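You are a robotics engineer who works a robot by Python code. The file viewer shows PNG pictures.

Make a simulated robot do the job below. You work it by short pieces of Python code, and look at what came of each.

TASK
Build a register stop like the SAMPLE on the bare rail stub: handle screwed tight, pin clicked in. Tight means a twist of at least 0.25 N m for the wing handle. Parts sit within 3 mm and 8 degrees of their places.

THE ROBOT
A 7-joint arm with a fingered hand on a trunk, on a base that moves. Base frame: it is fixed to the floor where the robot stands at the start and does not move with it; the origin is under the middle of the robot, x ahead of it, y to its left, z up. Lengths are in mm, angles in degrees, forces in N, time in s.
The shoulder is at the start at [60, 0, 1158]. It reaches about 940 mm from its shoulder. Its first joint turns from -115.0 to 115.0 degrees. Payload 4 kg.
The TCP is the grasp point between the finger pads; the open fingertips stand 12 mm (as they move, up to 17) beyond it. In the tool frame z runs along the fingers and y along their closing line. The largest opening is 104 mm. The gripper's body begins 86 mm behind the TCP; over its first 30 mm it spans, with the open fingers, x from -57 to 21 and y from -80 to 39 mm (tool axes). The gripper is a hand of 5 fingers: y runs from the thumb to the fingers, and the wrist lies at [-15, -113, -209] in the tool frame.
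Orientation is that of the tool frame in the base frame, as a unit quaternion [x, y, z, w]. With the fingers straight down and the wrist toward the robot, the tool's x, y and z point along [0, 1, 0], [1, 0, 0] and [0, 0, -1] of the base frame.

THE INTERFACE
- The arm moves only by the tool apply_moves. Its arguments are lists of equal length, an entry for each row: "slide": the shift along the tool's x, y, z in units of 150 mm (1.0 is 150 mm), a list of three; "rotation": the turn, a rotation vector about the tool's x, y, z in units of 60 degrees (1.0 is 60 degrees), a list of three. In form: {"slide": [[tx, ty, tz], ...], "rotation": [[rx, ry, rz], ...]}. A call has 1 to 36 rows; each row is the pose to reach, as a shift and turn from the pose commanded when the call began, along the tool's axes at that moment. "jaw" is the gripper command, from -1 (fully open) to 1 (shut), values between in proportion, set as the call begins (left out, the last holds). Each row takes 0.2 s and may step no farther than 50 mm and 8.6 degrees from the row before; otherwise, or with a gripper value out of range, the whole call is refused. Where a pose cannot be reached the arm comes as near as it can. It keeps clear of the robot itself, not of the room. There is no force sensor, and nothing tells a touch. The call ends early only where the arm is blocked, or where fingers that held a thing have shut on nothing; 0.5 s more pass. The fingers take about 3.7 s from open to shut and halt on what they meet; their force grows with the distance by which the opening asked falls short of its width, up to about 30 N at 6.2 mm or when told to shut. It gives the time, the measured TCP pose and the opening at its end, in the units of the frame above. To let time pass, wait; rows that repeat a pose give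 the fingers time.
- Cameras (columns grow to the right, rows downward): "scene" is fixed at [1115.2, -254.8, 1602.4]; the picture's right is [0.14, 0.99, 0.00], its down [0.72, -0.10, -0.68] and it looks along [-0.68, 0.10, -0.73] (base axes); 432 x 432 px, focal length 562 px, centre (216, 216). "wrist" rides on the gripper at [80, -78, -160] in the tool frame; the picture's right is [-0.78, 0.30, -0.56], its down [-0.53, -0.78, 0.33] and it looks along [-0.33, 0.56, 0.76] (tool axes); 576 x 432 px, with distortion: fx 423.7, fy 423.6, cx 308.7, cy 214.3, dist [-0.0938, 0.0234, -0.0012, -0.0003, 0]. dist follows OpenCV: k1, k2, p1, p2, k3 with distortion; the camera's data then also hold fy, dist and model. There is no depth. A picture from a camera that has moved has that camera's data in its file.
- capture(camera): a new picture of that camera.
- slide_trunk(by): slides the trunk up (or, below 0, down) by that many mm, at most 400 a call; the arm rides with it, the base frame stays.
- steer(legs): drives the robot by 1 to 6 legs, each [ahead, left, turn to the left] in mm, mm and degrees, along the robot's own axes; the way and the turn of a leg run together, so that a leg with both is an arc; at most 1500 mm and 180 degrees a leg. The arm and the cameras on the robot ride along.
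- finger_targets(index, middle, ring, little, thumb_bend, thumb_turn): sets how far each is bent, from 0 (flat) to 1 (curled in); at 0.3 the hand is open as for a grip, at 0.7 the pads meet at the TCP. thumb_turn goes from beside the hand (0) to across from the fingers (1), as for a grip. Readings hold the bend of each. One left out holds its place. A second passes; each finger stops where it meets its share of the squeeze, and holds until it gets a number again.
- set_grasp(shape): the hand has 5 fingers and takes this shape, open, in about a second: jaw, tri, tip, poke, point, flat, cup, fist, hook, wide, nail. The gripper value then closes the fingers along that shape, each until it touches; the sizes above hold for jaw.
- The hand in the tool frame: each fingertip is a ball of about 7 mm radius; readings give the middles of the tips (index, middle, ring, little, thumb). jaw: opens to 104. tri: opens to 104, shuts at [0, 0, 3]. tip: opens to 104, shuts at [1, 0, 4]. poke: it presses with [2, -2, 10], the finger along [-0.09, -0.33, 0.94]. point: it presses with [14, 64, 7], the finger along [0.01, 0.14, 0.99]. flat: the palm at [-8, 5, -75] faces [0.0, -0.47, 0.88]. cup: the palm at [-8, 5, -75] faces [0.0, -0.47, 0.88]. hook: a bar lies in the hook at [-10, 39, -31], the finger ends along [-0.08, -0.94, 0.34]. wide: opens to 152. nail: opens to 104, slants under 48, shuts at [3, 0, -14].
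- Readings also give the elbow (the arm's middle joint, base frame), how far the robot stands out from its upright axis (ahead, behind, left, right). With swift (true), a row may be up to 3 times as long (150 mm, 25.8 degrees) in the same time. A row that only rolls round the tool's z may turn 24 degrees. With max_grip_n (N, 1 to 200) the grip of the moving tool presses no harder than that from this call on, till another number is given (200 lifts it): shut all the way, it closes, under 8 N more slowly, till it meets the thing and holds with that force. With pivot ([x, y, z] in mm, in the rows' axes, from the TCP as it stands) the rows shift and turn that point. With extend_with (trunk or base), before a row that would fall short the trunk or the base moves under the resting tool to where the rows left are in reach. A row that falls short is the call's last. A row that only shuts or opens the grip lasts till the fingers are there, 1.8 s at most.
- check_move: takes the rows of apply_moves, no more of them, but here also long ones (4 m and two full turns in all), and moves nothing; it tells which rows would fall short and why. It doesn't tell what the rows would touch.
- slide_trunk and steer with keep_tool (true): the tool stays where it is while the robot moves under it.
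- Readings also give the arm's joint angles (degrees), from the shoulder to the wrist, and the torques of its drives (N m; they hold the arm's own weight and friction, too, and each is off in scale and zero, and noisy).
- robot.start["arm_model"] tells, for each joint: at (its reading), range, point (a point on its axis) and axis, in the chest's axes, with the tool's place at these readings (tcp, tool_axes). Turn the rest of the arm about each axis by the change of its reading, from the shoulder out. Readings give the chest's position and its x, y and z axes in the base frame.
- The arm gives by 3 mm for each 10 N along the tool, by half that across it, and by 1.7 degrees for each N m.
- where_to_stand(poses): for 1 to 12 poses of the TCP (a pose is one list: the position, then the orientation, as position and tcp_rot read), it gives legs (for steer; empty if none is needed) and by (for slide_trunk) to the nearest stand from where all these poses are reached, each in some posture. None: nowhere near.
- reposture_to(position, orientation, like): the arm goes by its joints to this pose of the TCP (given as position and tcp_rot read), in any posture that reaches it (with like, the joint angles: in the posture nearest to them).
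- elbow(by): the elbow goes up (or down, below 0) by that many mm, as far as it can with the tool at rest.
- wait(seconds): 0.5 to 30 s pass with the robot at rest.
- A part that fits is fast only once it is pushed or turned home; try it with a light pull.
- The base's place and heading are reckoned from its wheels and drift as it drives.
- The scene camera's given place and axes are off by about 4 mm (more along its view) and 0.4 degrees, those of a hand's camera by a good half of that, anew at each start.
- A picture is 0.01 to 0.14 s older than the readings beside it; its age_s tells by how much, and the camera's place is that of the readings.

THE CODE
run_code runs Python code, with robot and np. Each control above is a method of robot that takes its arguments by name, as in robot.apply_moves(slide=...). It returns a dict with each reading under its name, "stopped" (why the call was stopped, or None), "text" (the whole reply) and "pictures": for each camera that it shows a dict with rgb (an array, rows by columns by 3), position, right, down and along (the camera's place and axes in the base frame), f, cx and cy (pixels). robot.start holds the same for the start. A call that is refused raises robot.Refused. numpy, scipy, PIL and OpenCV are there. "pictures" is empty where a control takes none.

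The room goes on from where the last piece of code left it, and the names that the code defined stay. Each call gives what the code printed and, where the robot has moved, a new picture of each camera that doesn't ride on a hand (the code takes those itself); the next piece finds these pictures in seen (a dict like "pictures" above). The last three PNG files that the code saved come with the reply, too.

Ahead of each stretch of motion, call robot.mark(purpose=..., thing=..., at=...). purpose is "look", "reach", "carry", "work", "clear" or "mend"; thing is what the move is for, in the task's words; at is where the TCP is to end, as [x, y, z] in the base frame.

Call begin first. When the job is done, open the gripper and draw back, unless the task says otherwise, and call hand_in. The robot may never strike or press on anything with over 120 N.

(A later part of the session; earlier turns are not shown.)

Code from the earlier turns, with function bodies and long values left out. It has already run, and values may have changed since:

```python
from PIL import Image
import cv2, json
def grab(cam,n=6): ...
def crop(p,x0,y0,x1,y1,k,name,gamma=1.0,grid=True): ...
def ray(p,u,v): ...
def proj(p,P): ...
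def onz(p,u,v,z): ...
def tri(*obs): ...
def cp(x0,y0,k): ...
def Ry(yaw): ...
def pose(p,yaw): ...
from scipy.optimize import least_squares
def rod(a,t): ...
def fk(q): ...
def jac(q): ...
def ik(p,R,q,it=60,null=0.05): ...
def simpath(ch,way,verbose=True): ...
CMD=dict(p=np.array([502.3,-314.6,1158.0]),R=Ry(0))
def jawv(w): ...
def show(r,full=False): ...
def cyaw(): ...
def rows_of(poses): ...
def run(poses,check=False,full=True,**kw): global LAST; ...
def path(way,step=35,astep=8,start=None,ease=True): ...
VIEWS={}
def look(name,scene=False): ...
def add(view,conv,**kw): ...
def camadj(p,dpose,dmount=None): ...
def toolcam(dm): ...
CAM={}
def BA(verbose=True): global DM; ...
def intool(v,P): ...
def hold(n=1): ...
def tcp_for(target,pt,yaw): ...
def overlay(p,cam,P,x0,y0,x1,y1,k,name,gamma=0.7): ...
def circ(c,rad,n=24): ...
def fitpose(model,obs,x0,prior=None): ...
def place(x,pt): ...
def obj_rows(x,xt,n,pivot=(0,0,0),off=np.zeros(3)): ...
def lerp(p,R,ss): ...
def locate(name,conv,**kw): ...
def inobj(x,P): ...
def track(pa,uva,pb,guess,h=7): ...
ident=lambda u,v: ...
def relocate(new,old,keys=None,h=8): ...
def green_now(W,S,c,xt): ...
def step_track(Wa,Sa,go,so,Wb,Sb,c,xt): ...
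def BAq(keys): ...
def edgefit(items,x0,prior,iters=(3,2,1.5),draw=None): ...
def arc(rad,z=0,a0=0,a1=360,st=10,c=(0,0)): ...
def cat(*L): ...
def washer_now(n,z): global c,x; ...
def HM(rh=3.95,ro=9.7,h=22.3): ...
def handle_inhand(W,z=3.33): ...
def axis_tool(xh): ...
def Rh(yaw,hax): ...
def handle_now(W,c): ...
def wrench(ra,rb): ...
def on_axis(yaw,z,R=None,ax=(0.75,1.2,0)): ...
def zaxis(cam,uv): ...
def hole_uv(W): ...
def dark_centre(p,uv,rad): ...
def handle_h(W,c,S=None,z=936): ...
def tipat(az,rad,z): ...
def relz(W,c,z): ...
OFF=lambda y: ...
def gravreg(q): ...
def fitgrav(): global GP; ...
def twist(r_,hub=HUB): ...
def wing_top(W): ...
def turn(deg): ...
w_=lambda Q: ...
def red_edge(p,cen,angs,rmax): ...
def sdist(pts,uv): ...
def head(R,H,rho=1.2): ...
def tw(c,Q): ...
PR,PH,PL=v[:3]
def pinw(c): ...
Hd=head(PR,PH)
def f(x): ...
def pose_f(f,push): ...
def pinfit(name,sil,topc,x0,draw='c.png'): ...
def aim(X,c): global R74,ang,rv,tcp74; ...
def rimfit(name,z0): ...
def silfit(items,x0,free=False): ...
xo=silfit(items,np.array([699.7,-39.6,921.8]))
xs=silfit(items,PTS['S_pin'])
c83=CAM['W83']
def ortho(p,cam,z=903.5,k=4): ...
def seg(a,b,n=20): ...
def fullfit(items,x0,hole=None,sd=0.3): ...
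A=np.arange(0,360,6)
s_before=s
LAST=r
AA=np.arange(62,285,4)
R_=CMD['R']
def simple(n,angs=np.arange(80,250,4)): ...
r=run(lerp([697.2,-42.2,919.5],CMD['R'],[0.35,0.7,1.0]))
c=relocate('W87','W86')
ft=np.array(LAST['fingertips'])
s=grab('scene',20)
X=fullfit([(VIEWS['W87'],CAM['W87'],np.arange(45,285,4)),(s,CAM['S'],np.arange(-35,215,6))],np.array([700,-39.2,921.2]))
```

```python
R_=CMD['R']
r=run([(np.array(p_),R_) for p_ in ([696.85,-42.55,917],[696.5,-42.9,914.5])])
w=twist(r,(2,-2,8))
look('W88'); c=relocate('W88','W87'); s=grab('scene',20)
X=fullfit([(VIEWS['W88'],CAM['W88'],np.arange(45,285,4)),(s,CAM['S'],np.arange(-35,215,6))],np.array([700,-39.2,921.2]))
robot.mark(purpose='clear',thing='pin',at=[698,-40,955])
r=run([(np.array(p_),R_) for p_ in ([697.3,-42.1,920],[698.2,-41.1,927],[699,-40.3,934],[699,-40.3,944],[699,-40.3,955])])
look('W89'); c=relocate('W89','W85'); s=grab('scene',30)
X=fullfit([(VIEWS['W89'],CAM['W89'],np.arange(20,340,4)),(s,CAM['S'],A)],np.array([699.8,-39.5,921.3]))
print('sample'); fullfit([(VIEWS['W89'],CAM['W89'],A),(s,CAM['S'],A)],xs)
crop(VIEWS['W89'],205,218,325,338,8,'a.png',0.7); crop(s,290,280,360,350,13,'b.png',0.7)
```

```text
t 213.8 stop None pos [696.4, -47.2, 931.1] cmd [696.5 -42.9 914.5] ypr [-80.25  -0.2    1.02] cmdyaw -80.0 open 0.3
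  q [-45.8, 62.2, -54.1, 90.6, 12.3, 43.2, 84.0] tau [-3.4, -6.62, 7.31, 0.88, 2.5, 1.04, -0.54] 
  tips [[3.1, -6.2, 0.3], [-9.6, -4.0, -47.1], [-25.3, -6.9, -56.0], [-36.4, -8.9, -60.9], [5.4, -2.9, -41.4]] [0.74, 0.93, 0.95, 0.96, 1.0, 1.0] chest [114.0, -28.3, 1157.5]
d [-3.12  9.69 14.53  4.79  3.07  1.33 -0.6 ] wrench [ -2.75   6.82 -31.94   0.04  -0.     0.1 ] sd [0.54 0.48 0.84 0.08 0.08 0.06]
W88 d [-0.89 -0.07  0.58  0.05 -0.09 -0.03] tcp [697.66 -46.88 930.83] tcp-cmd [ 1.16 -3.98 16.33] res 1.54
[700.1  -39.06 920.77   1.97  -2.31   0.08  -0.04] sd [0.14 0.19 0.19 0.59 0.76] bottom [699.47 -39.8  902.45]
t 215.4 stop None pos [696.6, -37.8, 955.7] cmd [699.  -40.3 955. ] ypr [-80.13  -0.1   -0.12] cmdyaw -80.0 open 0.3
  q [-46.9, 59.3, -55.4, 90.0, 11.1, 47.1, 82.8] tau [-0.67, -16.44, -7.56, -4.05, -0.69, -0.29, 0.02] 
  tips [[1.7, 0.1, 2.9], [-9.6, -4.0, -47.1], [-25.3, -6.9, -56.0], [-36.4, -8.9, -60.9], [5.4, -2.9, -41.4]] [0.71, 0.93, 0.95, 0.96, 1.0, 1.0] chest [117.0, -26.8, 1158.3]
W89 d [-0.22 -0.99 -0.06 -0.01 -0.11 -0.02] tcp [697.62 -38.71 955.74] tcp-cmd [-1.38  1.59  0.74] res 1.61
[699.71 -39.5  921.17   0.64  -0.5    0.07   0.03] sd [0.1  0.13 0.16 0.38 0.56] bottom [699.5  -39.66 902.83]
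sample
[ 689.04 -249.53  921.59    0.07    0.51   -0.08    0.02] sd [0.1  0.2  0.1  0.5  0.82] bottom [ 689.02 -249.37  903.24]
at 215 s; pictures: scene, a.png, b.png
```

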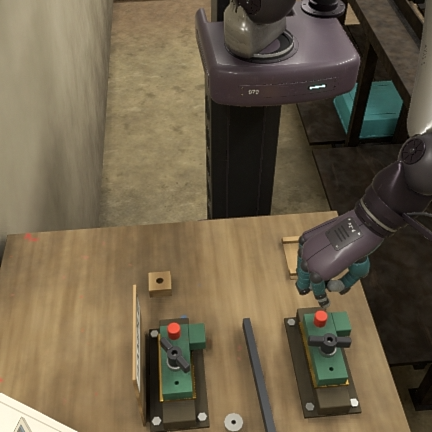

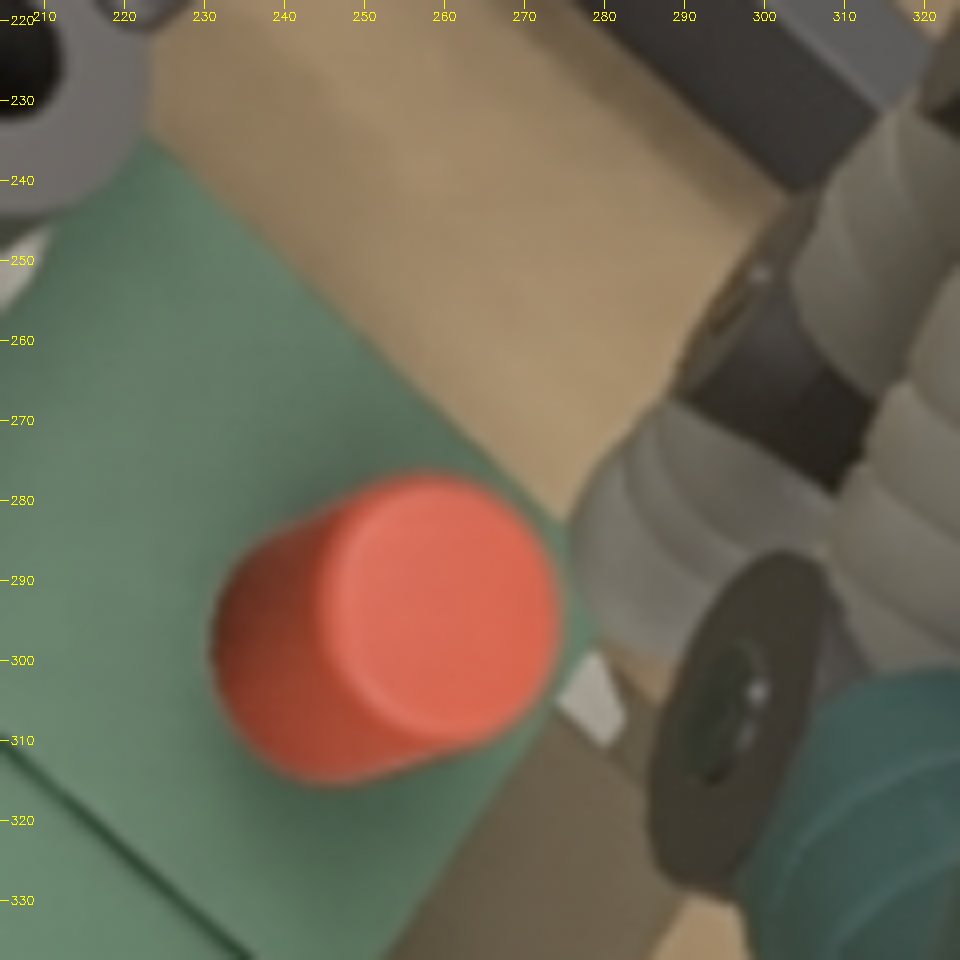

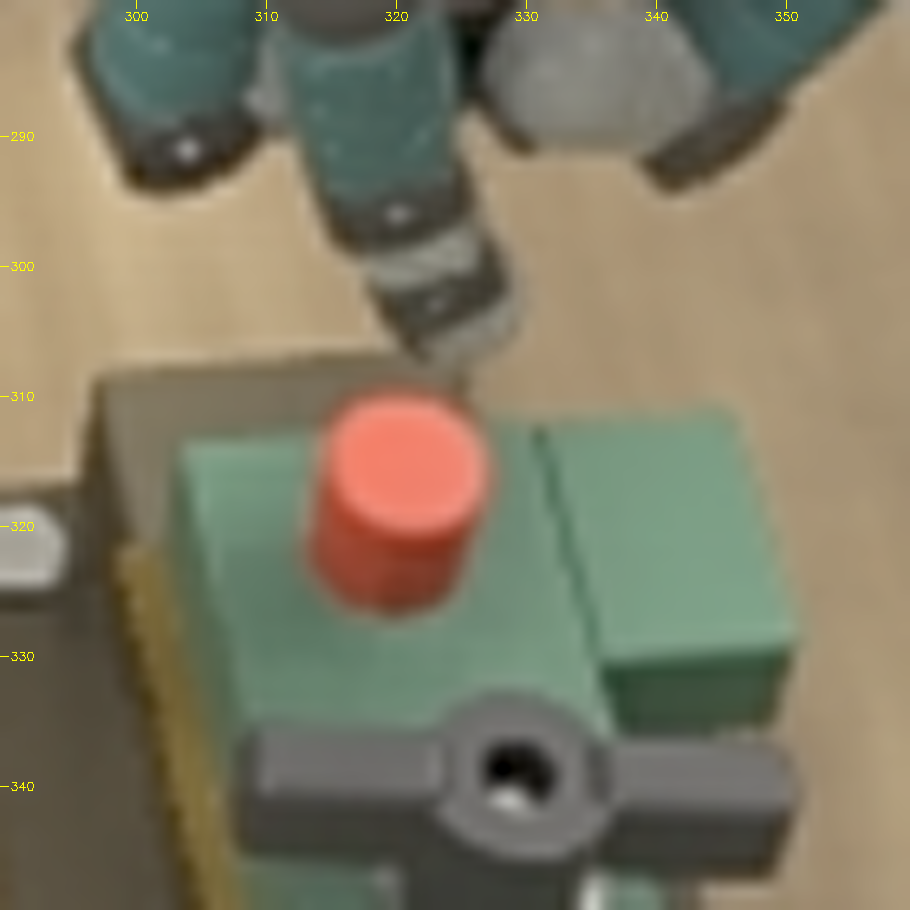

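```python
robot.mark(purpose='reach',thing='pin',at=[699.7,-39.6,919.6])
r=robot.set_grasp(shape='tri'); LAST=r; show(r,True)
r=run(lerp([701.1,-40.75,919.2],Ry(-80),[0.08,0.2,0.34,0.48,0.62,0.75,0.86,0.94,1.0]),jaw=jawv(30),max_grip_n=10)
w=twist(r,(0,0,0))
look('W90'); c=relocate('W90','W85')
ft=np.array(LAST['fingertips']); print((c['tcp']+ft@c['Rt'].T)[[0,1,4]])
crop(VIEWS['W90'],225,208,365,348,7,'a.png',0.7)
```

```text
t 216.3 stop None pos [696.3, -38.2, 955.7] cmd [699.  -40.3 955. ] ypr [-80.13  -0.1   -0.12] cmdyaw -80.0 open 93.2
  q [-46.9, 59.3, -55.4, 90.1, 11.1, 47.0, 82.8] tau [-0.32, -15.93, -7.17, -4.33, -0.63, -0.24, 0.1] 
  tips [[6.2, 52.3, 5.0], [-9.1, 54.4, 3.9], [-25.3, -6.9, -56.0], [-35.6, -9.8, -61.5], [-0.1, -56.3, 1.2]] [0.33, 0.34, 0.95, 0.96, 0.36, 0.98] chest [117.0, -26.9, 1158.3]
t 218.5 stop None pos [698.8, -39.3, 919.6] cmd [701.1  -40.75 919.2 ] ypr [-80.13  -0.1   -0.12] cmdyaw -80.0 open 28.6
  q [-45.5, 63.2, -53.1, 89.5, 12.6, 44.1, 84.3] tau [0.02, -16.07, -6.97, -3.65, -0.5, -0.28, 0.1] 
  tips [[9.0, 21.8, 4.1], [-9.3, 22.1, 4.0], [-25.3, -6.9, -56.0], [-36.6, -8.2, -62.3], [0.1, -22.2, 3.3]] [0.58, 0.59, 0.95, 0.96, 0.59, 1.0] chest [117.0, -26.9, 1158.3]
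d [ 0.3   0.49  0.22  0.2   0.08 -0.01  0.03] wrench [ 0.35 -0.42 -1.37  0.    0.   -0.04] sd [0.54 0.48 0.83 0.08 0.08 0.06]
W90 d [-0.45 -0.03  0.89  0.09 -0.13 -0.01] tcp [699.15 -39.55 919.87] tcp-cmd [-1.95  1.2   0.67] res 1.54
[[711.75 -59.5  915.83]
 [693.77 -62.91 915.89]
 [695.47 -17.66 916.53]]
at 219 s; pictures: scene, a.png
```

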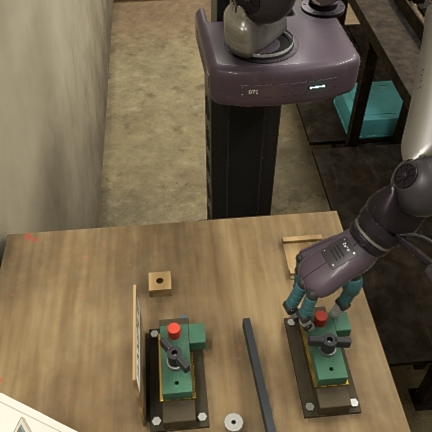

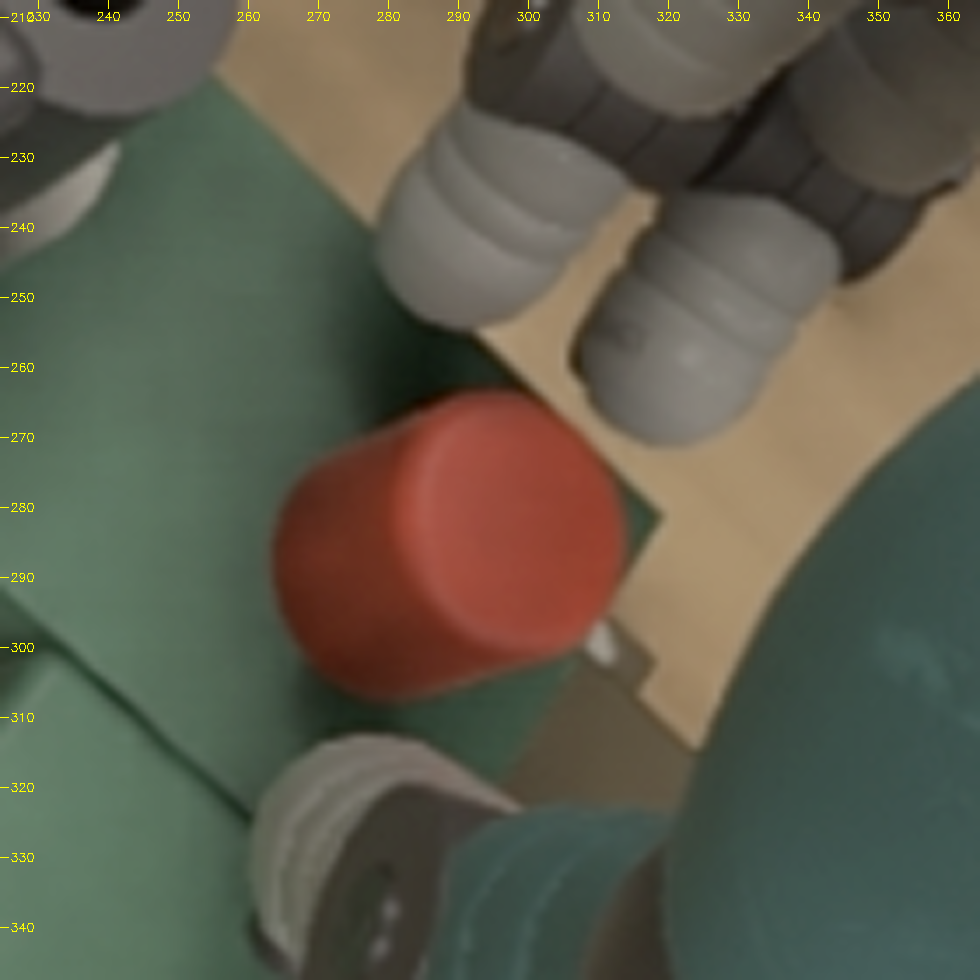

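```python
robot.mark(purpose='work',thing='pin',at=[699.5,-39.6,920.5])
R_=CMD['R']
r=run(lerp(CMD['p']+[0.3,0,-0.5],R_,[1.0]),jaw=1,max_grip_n=10)
w=twist(r,(0,0,0))
look('W91'); c=relocate('W91','W90')
crop(VIEWS['W91'],245,228,345,328,9,'a.png',0.7)
def simple(n,angs=np.r_[np.arange(160,360,4),np.arange(0,30,4)]):
    cam=CAM[n]; x0=np.array([699.7,-39.55,921.2]); cen=proj(cam,x0-[0,0,8])[0]; e=red_edge(VIEWS[n],cen,angs,34); ok=np.abs(sdist(e,proj(cam,Hd+x0)))<5; e=e[ok]
    so=least_squares(lambda x:sdist(e,proj(cam,Hd+[x[0],-39.55,x[1]])),[699.7,921.2],loss='cauchy',f_scale=0.3); print(n,'x,z',so.x,len(e))
simple('W90'); simple('W91')
if r['opening']<10:
    r=run(lerp(CMD['p']+[0,0,2.8],R_,[0.5,1.0]))
    w=twist(r,(0,0,0))
    look('W92'); c=relocate('W92','W91'); simple('W92')
    crop(VIEWS['W92'],245,228,345,328,9,'b.png',0.7)
```

```text
t 220.3 stop None pos [699.2, -40.0, 918.6] cmd [701.4  -40.75 918.7 ] ypr [-80.13   0.     0.  ] cmdyaw -80.0 open 9.3
  q [-45.4, 63.4, -53.1, 89.4, 12.6, 44.1, 84.3] tau [-1.31, -16.64, -6.54, -3.87, -0.36, -0.21, 0.08] 
  tips [[8.8, 10.7, 4.8], [-8.0, 11.1, 4.3], [-24.8, -6.7, -61.3], [-36.1, -7.8, -66.2], [-0.5, -14.7, 3.0]] [0.66, 0.68, 0.99, 0.99, 0.65, 1.0] chest [117.1, -27.1, 1158.3]
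d [-1.03 -0.05  0.67 -0.04  0.22  0.06  0.01] wrench [-0.51  1.6  -0.17 -0.01 -0.02 -0.03] sd [0.54 0.48 0.83 0.08 0.08 0.06]
W91 d [ 0.89 -0.59  1.02  0.11 -0.14  0.04] tcp [699.99 -40.06 919.  ] tcp-cmd [-1.41  0.69  0.3 ] res 1.47
W90 x,z [699.71 921.34] 55
W91 x,z [699.72 921.38] 58
t 221.3 stop None pos [699.6, -40.1, 920.0] cmd [701.4  -40.75 921.5 ] ypr [-80.13  -0.1   -0.12] cmdyaw -80.0 open 7.9
  q [-45.5, 63.2, -53.2, 89.5, 12.6, 44.1, 84.3] tau [-0.77, -18.76, -8.36, -4.04, -0.84, 0.04, 0.09] 
  tips [[8.8, 10.7, 4.8], [-8.7, 10.5, 3.5], [-25.5, -5.4, -65.1], [-36.8, -5.5, -69.7], [0.3, -14.2, 3.6]] [0.66, 0.68, 1.0, 1.0, 0.65, 1.0] chest [117.7, -27.4, 1158.1]
d [-0.49 -2.2  -1.16 -0.19 -0.26  0.31  0.02] wrench [-2.06  1.13  5.82  0.01 -0.01 -0.06] sd [0.54 0.48 0.83 0.08 0.08 0.06]
W92 d [-0.04 -0.51  0.1   0.15 -0.08  0.02] tcp [700.04 -39.69 919.99] tcp-cmd [-1.36  1.06 -1.51] res 1.34
W92 x,z [699.62 921.42] 58
at 221 s; pictures: scene, a.png, b.png
```

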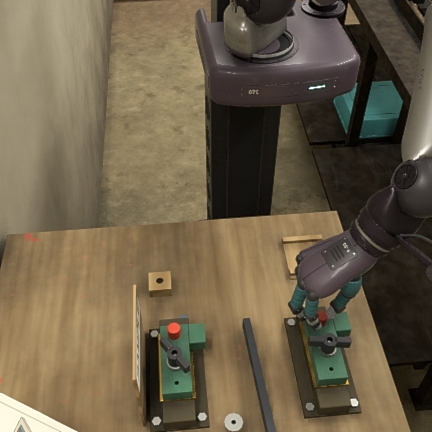

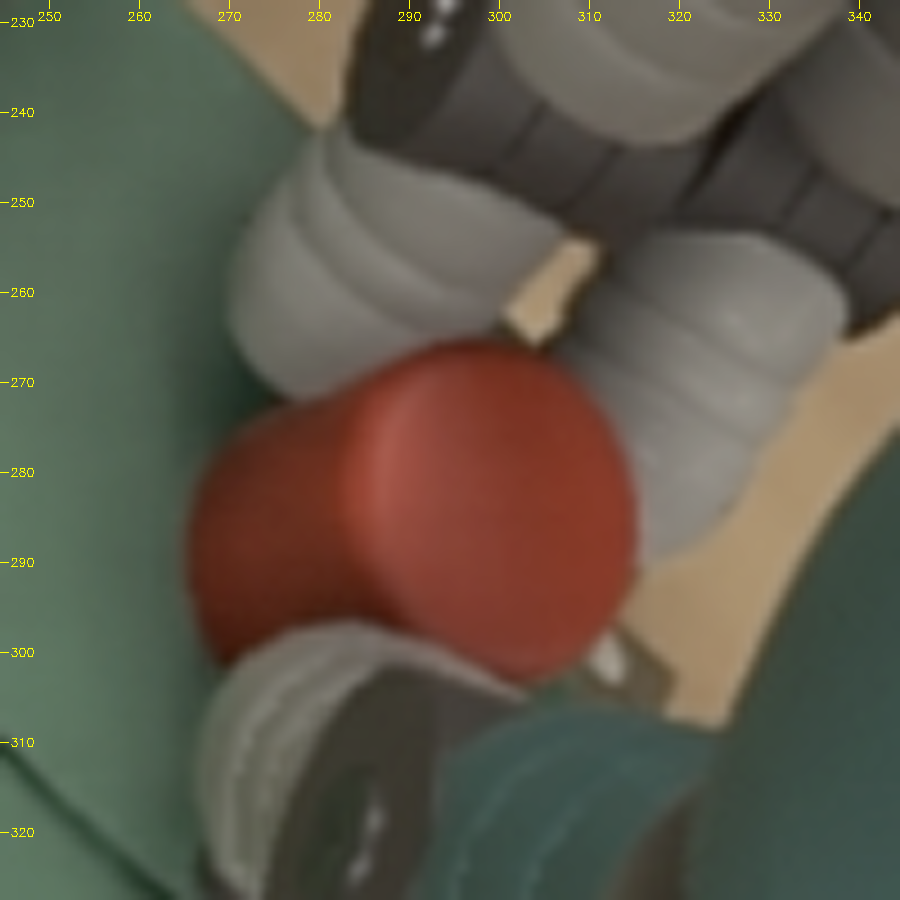

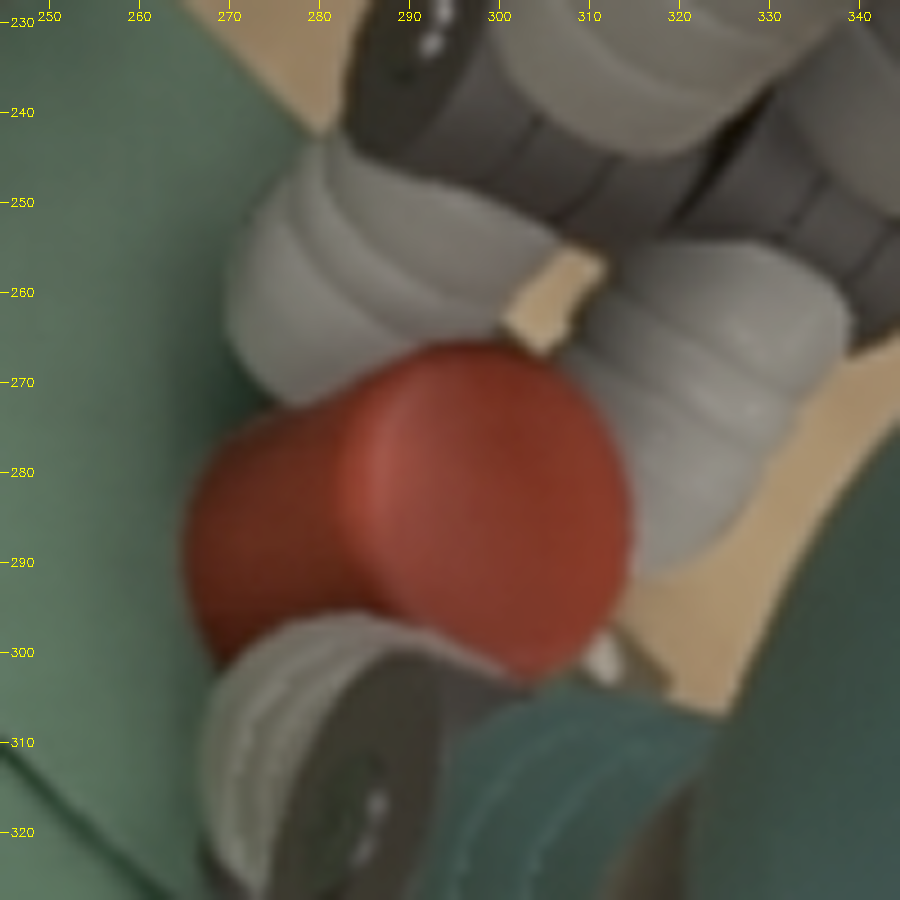

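```python
robot.mark(purpose='clear',thing='pin',at=[660,-30,1045])
p0=CMD['p'].copy(); R_=CMD['R']
rows=[(p0+np.array(d),R_) for d in ((0,0,-0.8),(0,0,-0.6),(0,0,2),(0,0,9),(-1,0,22),(-7,2,44),(-17,4,70),(-28,7,96),(-37,9,115),(-40.5,10,123))]
r=run(rows,jaw=jawv(60))
look('W93'); c=relocate('W93','W83'); s=grab('scene',30)
print('ours'); X=fullfit([(VIEWS['W93'],CAM['W93'],A),(s,CAM['S'],A)],np.array([699.8,-39.5,921.3]))
print('sample'); fullfit([(VIEWS['W93'],CAM['W93'],A),(s,CAM['S'],A)],xs)
Image.fromarray(cv2.resize(VIEWS['W93']['rgb'].astype(np.uint8),None,fx=1.8,fy=1.8,interpolation=cv2.INTER_CUBIC)).save('a.png')
crop(s,120,270,380,432,4,'b.png',0.8)
```

```text
t 224.8 stop None pos [658.8, -28.8, 1045.3] cmd [ 660.9   -30.75 1044.5 ] ypr [-80.13   0.     0.  ] cmdyaw -80.0 open 59.0
  q [-55.9, 47.4, -63.1, 95.8, 5.4, 53.8, 81.5] tau [-0.67, -13.84, -6.61, -5.07, -0.72, -0.2, 0.03] 
  tips [[8.5, 36.4, 3.7], [-8.8, 36.7, 4.2], [-25.2, -7.1, -56.2], [-36.2, -8.0, -62.8], [0.1, -38.4, 2.9]] [0.47, 0.47, 0.95, 0.96, 0.48, 1.0] chest [118.0, -26.9, 1158.6]
W93 d [ 1.14  0.01  0.11  0.15 -0.16 -0.06] tcp [ 659.56  -29.16 1045.74] tcp-cmd [-1.34  1.59  1.24] res 1.23
ours
[699.72 -39.71 920.74   0.72   0.59   0.08  -0.04] sd [0.07 0.12 0.17 0.38 0.7 ] bottom [699.49 -39.52 902.39]
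sample
[ 688.92 -249.6   921.62    0.32    0.39   -0.03   -0.01] sd [0.12 0.22 0.14 0.54 0.88] bottom [ 688.82 -249.47  903.27]
at 225 s; pictures: scene, a.png, b.png
```

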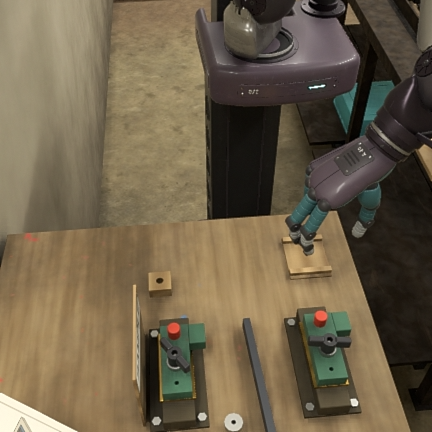

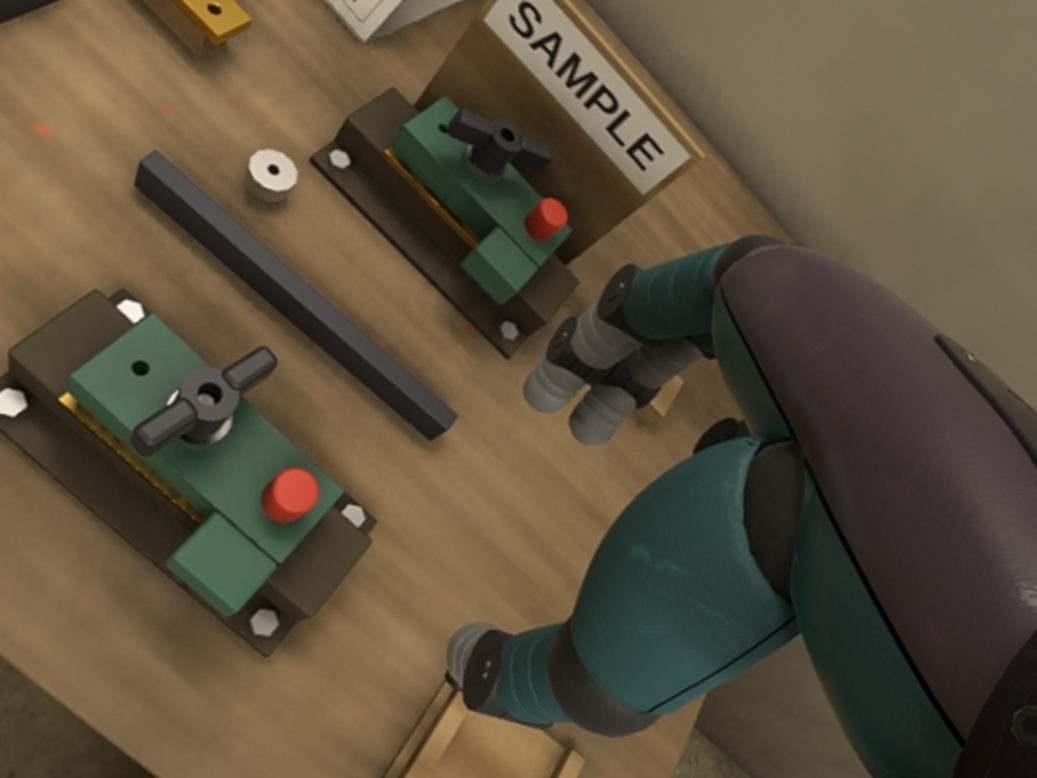

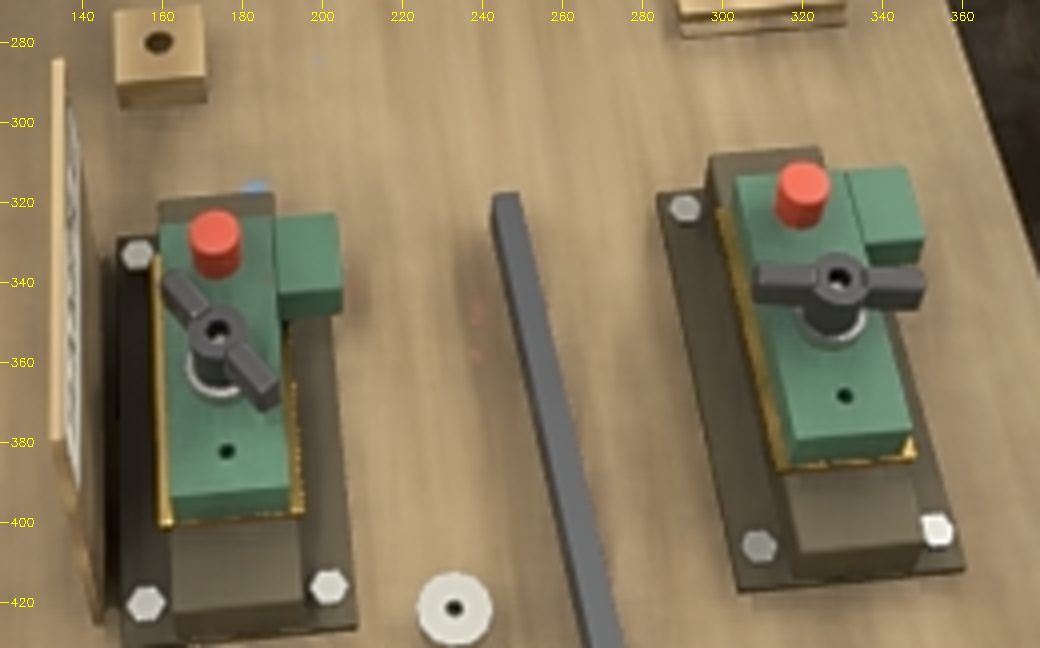

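Request:
hand_in()

```text
Handed in.
```

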